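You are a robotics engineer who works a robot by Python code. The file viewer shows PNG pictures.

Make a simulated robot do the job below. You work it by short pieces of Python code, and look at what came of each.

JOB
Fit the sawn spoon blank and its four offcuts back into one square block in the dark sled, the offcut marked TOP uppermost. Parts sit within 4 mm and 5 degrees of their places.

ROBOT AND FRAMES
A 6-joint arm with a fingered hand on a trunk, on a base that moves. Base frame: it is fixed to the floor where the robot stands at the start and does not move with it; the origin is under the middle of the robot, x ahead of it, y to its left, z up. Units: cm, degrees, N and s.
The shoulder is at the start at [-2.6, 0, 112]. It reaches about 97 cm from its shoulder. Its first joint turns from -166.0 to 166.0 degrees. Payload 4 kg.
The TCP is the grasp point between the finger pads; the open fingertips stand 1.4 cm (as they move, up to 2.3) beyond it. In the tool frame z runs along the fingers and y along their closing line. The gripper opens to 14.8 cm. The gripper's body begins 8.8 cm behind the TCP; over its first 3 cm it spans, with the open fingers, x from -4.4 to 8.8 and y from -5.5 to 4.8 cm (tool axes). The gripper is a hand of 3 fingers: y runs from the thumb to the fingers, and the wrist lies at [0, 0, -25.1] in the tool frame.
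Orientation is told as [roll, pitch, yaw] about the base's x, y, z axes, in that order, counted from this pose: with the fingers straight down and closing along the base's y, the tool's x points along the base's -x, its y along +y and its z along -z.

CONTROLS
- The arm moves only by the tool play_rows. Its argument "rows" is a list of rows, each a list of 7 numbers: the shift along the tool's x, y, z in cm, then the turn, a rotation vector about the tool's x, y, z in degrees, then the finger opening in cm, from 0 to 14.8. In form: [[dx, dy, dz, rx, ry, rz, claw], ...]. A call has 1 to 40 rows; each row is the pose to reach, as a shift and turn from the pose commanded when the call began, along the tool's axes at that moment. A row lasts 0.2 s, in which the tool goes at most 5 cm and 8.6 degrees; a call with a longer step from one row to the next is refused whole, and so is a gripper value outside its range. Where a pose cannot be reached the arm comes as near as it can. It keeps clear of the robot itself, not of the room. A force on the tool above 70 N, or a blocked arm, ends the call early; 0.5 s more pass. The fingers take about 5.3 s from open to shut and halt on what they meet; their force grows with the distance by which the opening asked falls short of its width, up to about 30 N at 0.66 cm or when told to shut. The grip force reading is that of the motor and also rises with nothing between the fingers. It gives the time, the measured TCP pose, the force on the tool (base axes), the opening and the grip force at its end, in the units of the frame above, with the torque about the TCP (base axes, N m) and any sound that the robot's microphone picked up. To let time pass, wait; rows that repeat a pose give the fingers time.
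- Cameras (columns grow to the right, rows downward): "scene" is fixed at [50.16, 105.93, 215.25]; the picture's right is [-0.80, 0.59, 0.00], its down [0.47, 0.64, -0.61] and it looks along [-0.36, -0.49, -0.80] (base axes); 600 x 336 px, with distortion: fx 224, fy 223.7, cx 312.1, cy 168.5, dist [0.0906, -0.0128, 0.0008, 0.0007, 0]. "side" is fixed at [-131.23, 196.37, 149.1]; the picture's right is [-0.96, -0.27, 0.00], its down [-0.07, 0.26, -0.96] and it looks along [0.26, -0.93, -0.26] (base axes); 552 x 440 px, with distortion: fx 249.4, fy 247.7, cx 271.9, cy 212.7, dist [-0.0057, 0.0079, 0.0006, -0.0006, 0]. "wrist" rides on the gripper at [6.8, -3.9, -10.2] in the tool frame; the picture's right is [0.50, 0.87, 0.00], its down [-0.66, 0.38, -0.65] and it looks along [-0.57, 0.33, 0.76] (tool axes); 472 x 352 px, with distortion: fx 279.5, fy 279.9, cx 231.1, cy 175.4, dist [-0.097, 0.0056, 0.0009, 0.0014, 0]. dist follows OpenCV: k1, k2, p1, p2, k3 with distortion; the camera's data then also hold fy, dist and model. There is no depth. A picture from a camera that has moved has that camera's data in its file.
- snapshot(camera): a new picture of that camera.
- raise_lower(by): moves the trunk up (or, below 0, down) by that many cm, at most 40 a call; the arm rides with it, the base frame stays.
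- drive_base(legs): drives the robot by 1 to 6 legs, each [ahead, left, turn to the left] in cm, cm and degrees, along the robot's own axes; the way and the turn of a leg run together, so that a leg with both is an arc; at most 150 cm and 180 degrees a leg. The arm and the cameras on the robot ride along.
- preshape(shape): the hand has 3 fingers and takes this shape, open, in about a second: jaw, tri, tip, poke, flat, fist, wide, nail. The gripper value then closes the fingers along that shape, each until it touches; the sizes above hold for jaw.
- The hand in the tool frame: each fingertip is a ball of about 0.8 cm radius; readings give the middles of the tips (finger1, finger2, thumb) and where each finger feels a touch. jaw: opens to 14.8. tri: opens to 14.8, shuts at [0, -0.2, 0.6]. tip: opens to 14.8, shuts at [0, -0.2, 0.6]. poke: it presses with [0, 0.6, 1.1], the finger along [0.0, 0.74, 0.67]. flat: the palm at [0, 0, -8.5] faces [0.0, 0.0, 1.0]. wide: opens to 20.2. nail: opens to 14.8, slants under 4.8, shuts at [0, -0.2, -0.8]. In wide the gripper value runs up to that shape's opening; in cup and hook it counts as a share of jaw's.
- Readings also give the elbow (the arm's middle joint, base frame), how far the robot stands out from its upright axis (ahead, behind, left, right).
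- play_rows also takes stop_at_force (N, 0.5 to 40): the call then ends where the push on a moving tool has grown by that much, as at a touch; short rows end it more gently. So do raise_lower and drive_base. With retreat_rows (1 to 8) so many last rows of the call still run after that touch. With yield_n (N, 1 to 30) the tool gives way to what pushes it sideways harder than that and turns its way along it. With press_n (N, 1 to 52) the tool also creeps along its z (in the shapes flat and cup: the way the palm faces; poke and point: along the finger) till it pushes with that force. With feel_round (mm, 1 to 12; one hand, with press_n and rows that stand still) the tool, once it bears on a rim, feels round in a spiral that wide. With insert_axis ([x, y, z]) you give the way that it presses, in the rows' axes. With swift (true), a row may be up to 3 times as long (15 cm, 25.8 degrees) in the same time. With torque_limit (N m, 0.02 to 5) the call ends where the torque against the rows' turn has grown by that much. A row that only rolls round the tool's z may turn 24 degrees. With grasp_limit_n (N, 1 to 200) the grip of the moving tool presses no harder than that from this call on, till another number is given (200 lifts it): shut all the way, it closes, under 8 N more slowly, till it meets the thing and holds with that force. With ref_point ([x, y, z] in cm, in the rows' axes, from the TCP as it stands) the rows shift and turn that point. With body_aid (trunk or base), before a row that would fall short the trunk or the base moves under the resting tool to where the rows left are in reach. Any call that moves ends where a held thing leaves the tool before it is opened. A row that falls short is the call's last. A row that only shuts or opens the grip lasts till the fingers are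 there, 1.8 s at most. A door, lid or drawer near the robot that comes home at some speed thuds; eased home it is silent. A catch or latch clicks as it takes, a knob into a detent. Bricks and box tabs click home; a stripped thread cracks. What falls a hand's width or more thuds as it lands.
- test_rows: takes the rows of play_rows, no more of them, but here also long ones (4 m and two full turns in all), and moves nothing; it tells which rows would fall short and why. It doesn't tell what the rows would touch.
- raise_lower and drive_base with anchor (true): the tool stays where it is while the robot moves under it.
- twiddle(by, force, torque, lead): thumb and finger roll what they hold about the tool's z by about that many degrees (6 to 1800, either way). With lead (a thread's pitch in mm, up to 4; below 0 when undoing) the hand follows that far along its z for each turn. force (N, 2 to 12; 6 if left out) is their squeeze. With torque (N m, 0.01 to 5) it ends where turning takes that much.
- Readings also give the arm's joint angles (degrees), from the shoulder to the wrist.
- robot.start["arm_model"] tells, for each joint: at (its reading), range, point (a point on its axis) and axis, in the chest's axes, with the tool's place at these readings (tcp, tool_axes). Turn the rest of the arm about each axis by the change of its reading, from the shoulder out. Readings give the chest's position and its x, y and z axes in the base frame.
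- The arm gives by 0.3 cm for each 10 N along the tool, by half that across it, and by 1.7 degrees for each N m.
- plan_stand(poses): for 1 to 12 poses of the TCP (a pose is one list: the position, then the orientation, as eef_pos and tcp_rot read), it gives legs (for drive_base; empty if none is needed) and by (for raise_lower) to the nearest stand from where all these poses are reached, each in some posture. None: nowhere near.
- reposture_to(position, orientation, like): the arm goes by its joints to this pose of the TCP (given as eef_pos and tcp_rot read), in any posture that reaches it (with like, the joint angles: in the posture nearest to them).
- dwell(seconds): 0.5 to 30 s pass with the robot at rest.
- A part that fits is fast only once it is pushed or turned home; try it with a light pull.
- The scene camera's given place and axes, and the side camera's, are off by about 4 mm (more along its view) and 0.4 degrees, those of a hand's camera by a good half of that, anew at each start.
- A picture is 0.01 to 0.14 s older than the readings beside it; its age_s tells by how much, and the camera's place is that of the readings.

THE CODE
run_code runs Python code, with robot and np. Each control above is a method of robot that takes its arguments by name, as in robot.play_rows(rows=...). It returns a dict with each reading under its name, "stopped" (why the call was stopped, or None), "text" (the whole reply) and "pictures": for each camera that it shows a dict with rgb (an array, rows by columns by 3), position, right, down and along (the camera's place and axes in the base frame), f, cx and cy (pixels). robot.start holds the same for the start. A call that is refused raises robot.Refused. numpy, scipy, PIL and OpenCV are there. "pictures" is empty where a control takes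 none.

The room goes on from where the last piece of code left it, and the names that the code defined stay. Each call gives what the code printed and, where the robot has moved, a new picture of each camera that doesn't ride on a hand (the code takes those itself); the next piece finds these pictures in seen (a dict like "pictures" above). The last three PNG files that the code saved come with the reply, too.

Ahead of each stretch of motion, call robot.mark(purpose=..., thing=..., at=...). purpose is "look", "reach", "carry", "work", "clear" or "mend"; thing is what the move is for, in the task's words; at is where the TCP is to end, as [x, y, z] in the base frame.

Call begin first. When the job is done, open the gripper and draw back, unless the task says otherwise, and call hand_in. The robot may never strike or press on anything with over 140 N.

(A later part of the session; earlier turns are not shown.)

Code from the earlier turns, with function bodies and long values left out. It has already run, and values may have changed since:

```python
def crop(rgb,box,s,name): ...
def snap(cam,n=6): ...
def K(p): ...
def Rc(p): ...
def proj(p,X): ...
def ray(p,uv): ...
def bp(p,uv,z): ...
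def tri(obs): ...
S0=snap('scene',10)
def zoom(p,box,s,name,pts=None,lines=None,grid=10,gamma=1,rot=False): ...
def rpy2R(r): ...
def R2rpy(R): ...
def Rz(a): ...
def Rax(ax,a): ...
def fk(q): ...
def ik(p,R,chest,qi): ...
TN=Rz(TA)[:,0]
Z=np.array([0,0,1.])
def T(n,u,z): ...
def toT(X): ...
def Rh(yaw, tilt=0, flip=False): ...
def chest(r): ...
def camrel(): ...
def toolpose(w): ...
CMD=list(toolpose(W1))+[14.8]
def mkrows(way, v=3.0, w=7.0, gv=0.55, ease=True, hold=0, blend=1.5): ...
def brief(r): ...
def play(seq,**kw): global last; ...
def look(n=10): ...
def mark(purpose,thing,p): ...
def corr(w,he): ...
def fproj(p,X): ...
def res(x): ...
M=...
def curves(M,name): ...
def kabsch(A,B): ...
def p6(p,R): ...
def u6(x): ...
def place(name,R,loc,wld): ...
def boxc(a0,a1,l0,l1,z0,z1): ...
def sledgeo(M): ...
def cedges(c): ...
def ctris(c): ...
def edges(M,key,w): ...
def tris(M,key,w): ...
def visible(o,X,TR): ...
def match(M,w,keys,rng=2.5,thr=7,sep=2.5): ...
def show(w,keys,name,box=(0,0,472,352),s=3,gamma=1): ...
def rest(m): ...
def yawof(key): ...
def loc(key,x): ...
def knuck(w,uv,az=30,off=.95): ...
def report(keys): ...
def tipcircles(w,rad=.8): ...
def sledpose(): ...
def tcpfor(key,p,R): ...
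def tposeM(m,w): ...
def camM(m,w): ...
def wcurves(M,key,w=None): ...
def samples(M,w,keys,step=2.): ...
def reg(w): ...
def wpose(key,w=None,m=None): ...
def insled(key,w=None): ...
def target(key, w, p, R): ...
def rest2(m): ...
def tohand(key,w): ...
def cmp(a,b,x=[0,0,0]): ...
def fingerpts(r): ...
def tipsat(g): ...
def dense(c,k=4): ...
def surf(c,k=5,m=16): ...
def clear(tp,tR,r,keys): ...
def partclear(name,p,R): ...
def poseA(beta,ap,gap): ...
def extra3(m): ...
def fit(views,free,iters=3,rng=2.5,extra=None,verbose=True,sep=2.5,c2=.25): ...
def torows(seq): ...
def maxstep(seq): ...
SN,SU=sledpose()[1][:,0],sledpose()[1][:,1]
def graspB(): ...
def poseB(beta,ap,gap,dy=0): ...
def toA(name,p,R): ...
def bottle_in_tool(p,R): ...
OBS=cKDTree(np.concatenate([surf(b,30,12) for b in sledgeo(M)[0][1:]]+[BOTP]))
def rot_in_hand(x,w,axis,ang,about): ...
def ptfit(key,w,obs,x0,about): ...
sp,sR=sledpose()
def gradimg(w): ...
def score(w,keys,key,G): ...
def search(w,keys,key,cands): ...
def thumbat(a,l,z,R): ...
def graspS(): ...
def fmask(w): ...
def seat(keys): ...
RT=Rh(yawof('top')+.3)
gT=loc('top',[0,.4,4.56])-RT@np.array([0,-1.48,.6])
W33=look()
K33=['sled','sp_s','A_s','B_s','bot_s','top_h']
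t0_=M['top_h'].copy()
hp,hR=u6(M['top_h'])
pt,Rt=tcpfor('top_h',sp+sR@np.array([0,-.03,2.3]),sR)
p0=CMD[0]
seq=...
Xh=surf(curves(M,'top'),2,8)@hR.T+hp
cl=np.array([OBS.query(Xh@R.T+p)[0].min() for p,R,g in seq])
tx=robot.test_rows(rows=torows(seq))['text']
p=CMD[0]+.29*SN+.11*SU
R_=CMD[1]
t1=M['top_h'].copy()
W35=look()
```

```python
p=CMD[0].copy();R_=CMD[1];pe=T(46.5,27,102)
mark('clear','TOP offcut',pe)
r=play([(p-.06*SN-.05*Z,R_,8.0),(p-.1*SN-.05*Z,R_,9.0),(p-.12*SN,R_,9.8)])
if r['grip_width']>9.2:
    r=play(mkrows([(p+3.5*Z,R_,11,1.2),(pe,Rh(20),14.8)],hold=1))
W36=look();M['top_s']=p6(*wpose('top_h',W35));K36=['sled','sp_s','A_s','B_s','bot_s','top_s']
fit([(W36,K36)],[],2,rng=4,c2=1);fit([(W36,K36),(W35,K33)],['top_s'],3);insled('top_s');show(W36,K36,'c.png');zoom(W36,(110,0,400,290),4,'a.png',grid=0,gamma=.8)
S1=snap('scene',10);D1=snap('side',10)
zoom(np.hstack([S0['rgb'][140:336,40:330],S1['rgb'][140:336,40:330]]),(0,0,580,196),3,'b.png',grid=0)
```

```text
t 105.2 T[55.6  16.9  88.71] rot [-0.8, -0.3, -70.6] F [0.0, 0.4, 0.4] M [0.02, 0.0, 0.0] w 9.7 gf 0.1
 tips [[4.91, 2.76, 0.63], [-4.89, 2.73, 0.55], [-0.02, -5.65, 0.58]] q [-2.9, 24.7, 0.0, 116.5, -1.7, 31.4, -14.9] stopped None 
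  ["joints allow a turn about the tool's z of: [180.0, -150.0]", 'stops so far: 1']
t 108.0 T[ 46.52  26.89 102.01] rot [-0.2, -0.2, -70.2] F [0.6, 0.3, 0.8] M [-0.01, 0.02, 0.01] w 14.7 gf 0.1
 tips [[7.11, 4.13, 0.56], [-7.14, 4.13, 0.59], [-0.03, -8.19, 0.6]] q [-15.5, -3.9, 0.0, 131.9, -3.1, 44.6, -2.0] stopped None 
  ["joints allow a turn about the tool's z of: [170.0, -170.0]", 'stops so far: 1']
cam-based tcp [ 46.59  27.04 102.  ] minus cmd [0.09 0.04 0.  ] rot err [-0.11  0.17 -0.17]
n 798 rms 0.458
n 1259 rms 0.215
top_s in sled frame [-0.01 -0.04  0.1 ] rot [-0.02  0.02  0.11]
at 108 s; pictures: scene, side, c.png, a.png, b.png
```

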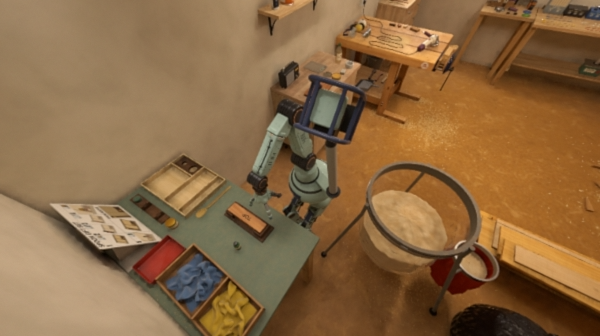

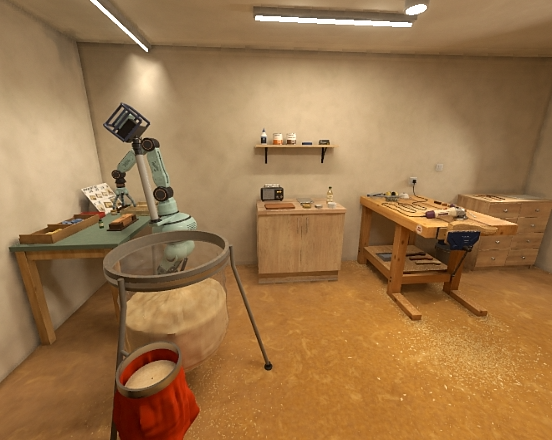

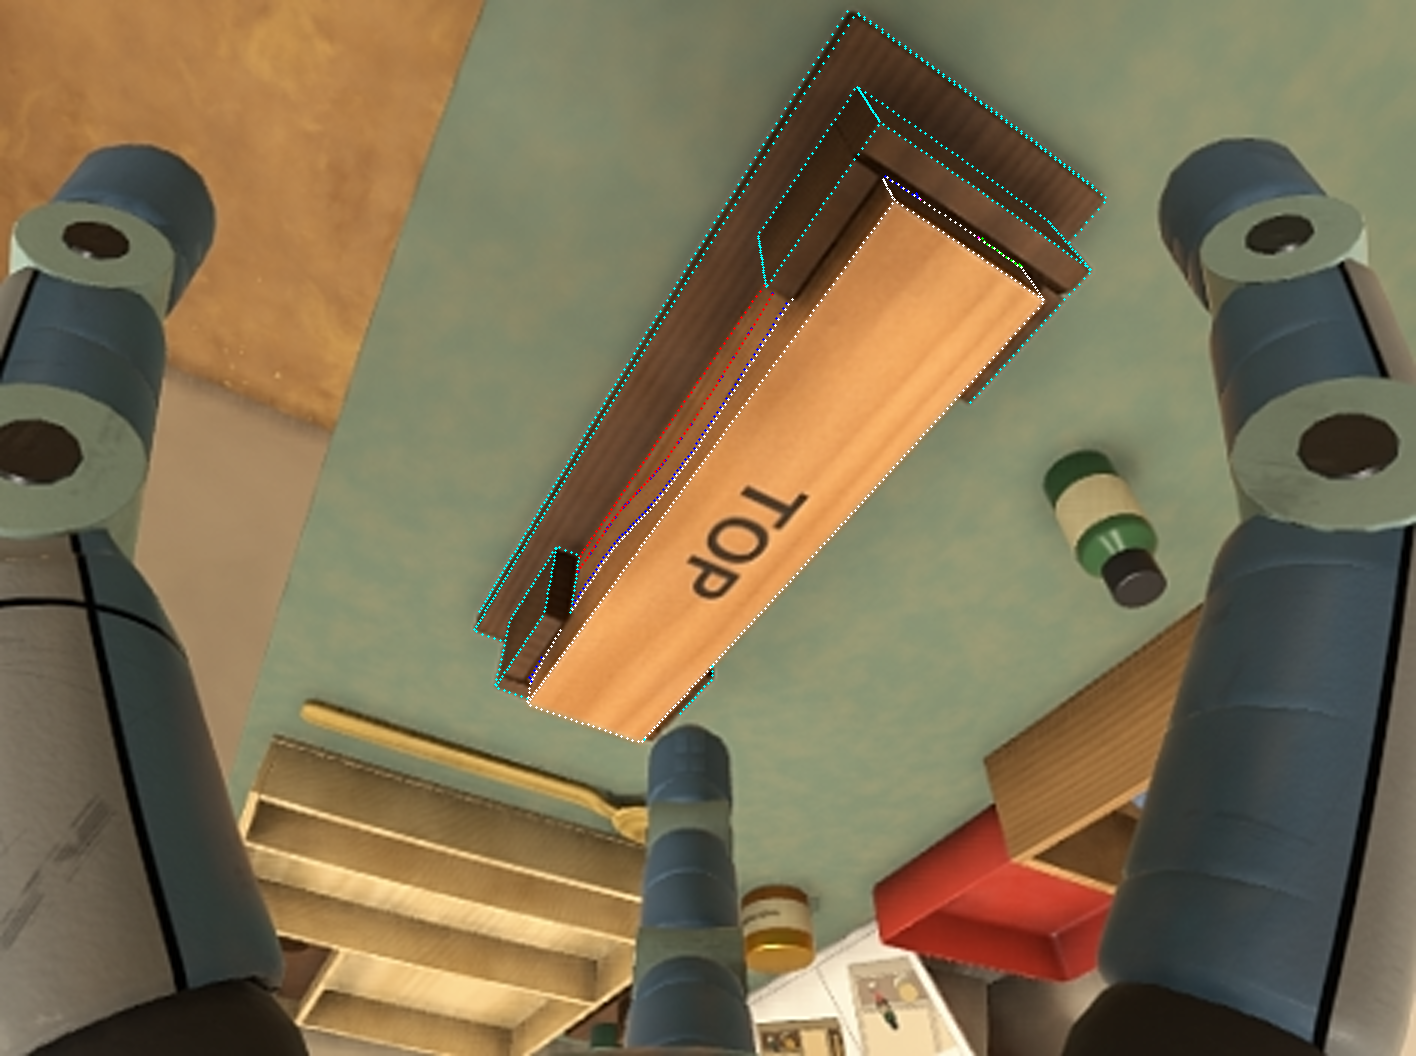

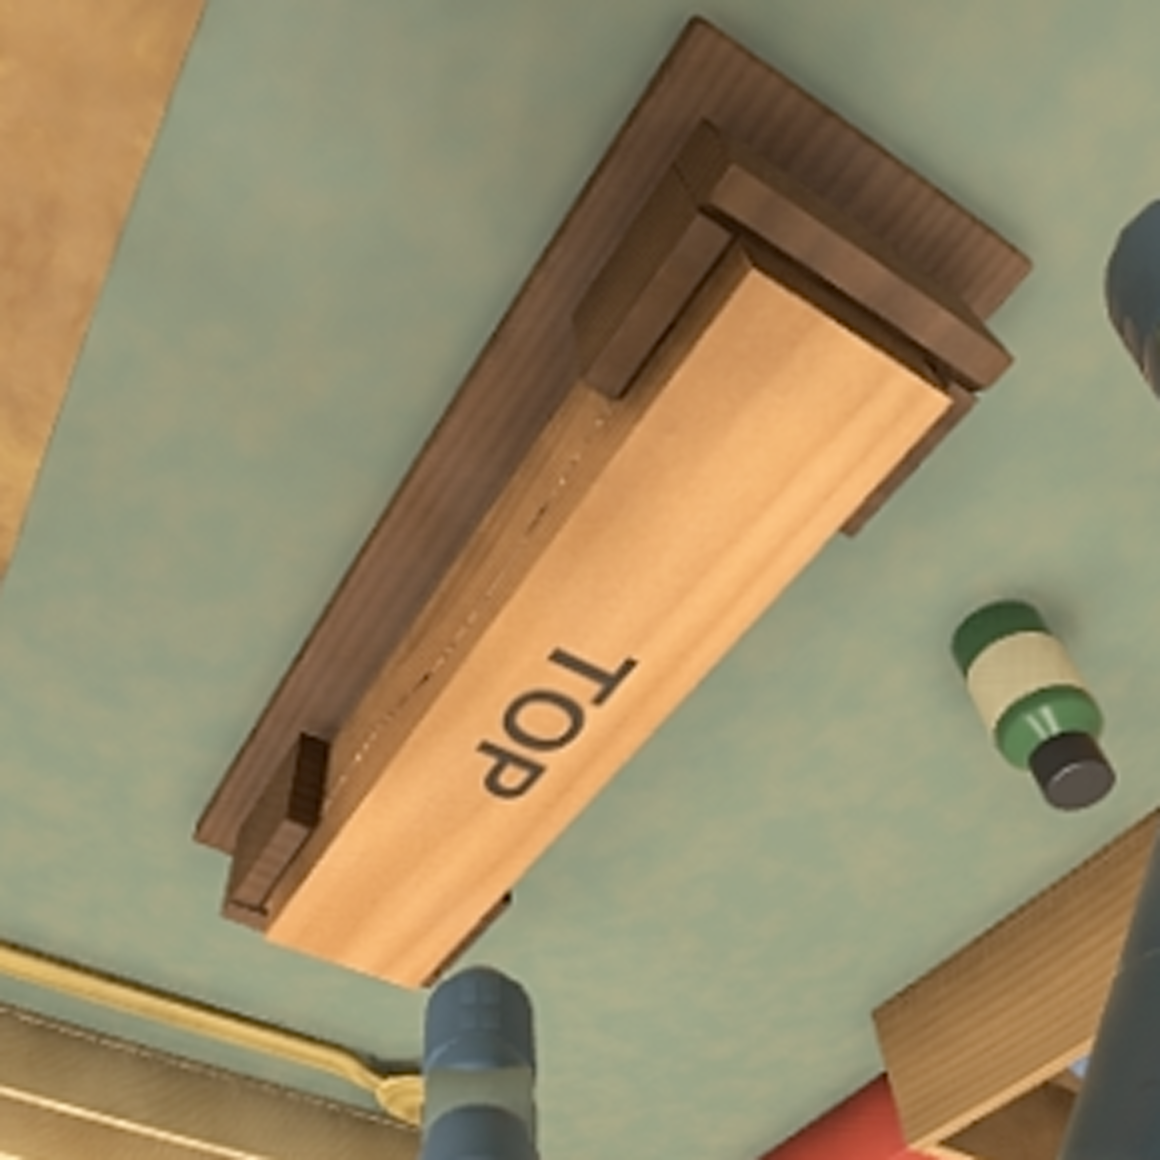

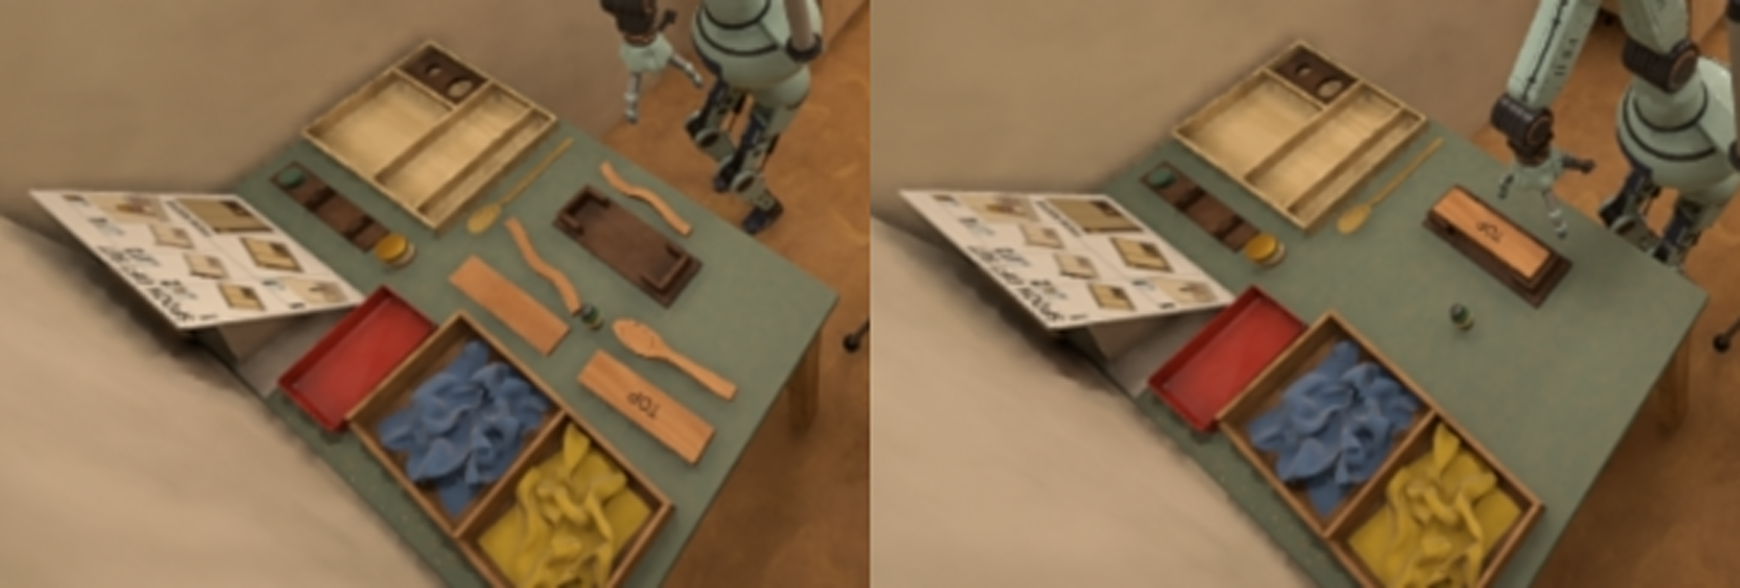

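Request:
hand_in()

```text
Handed in.
```

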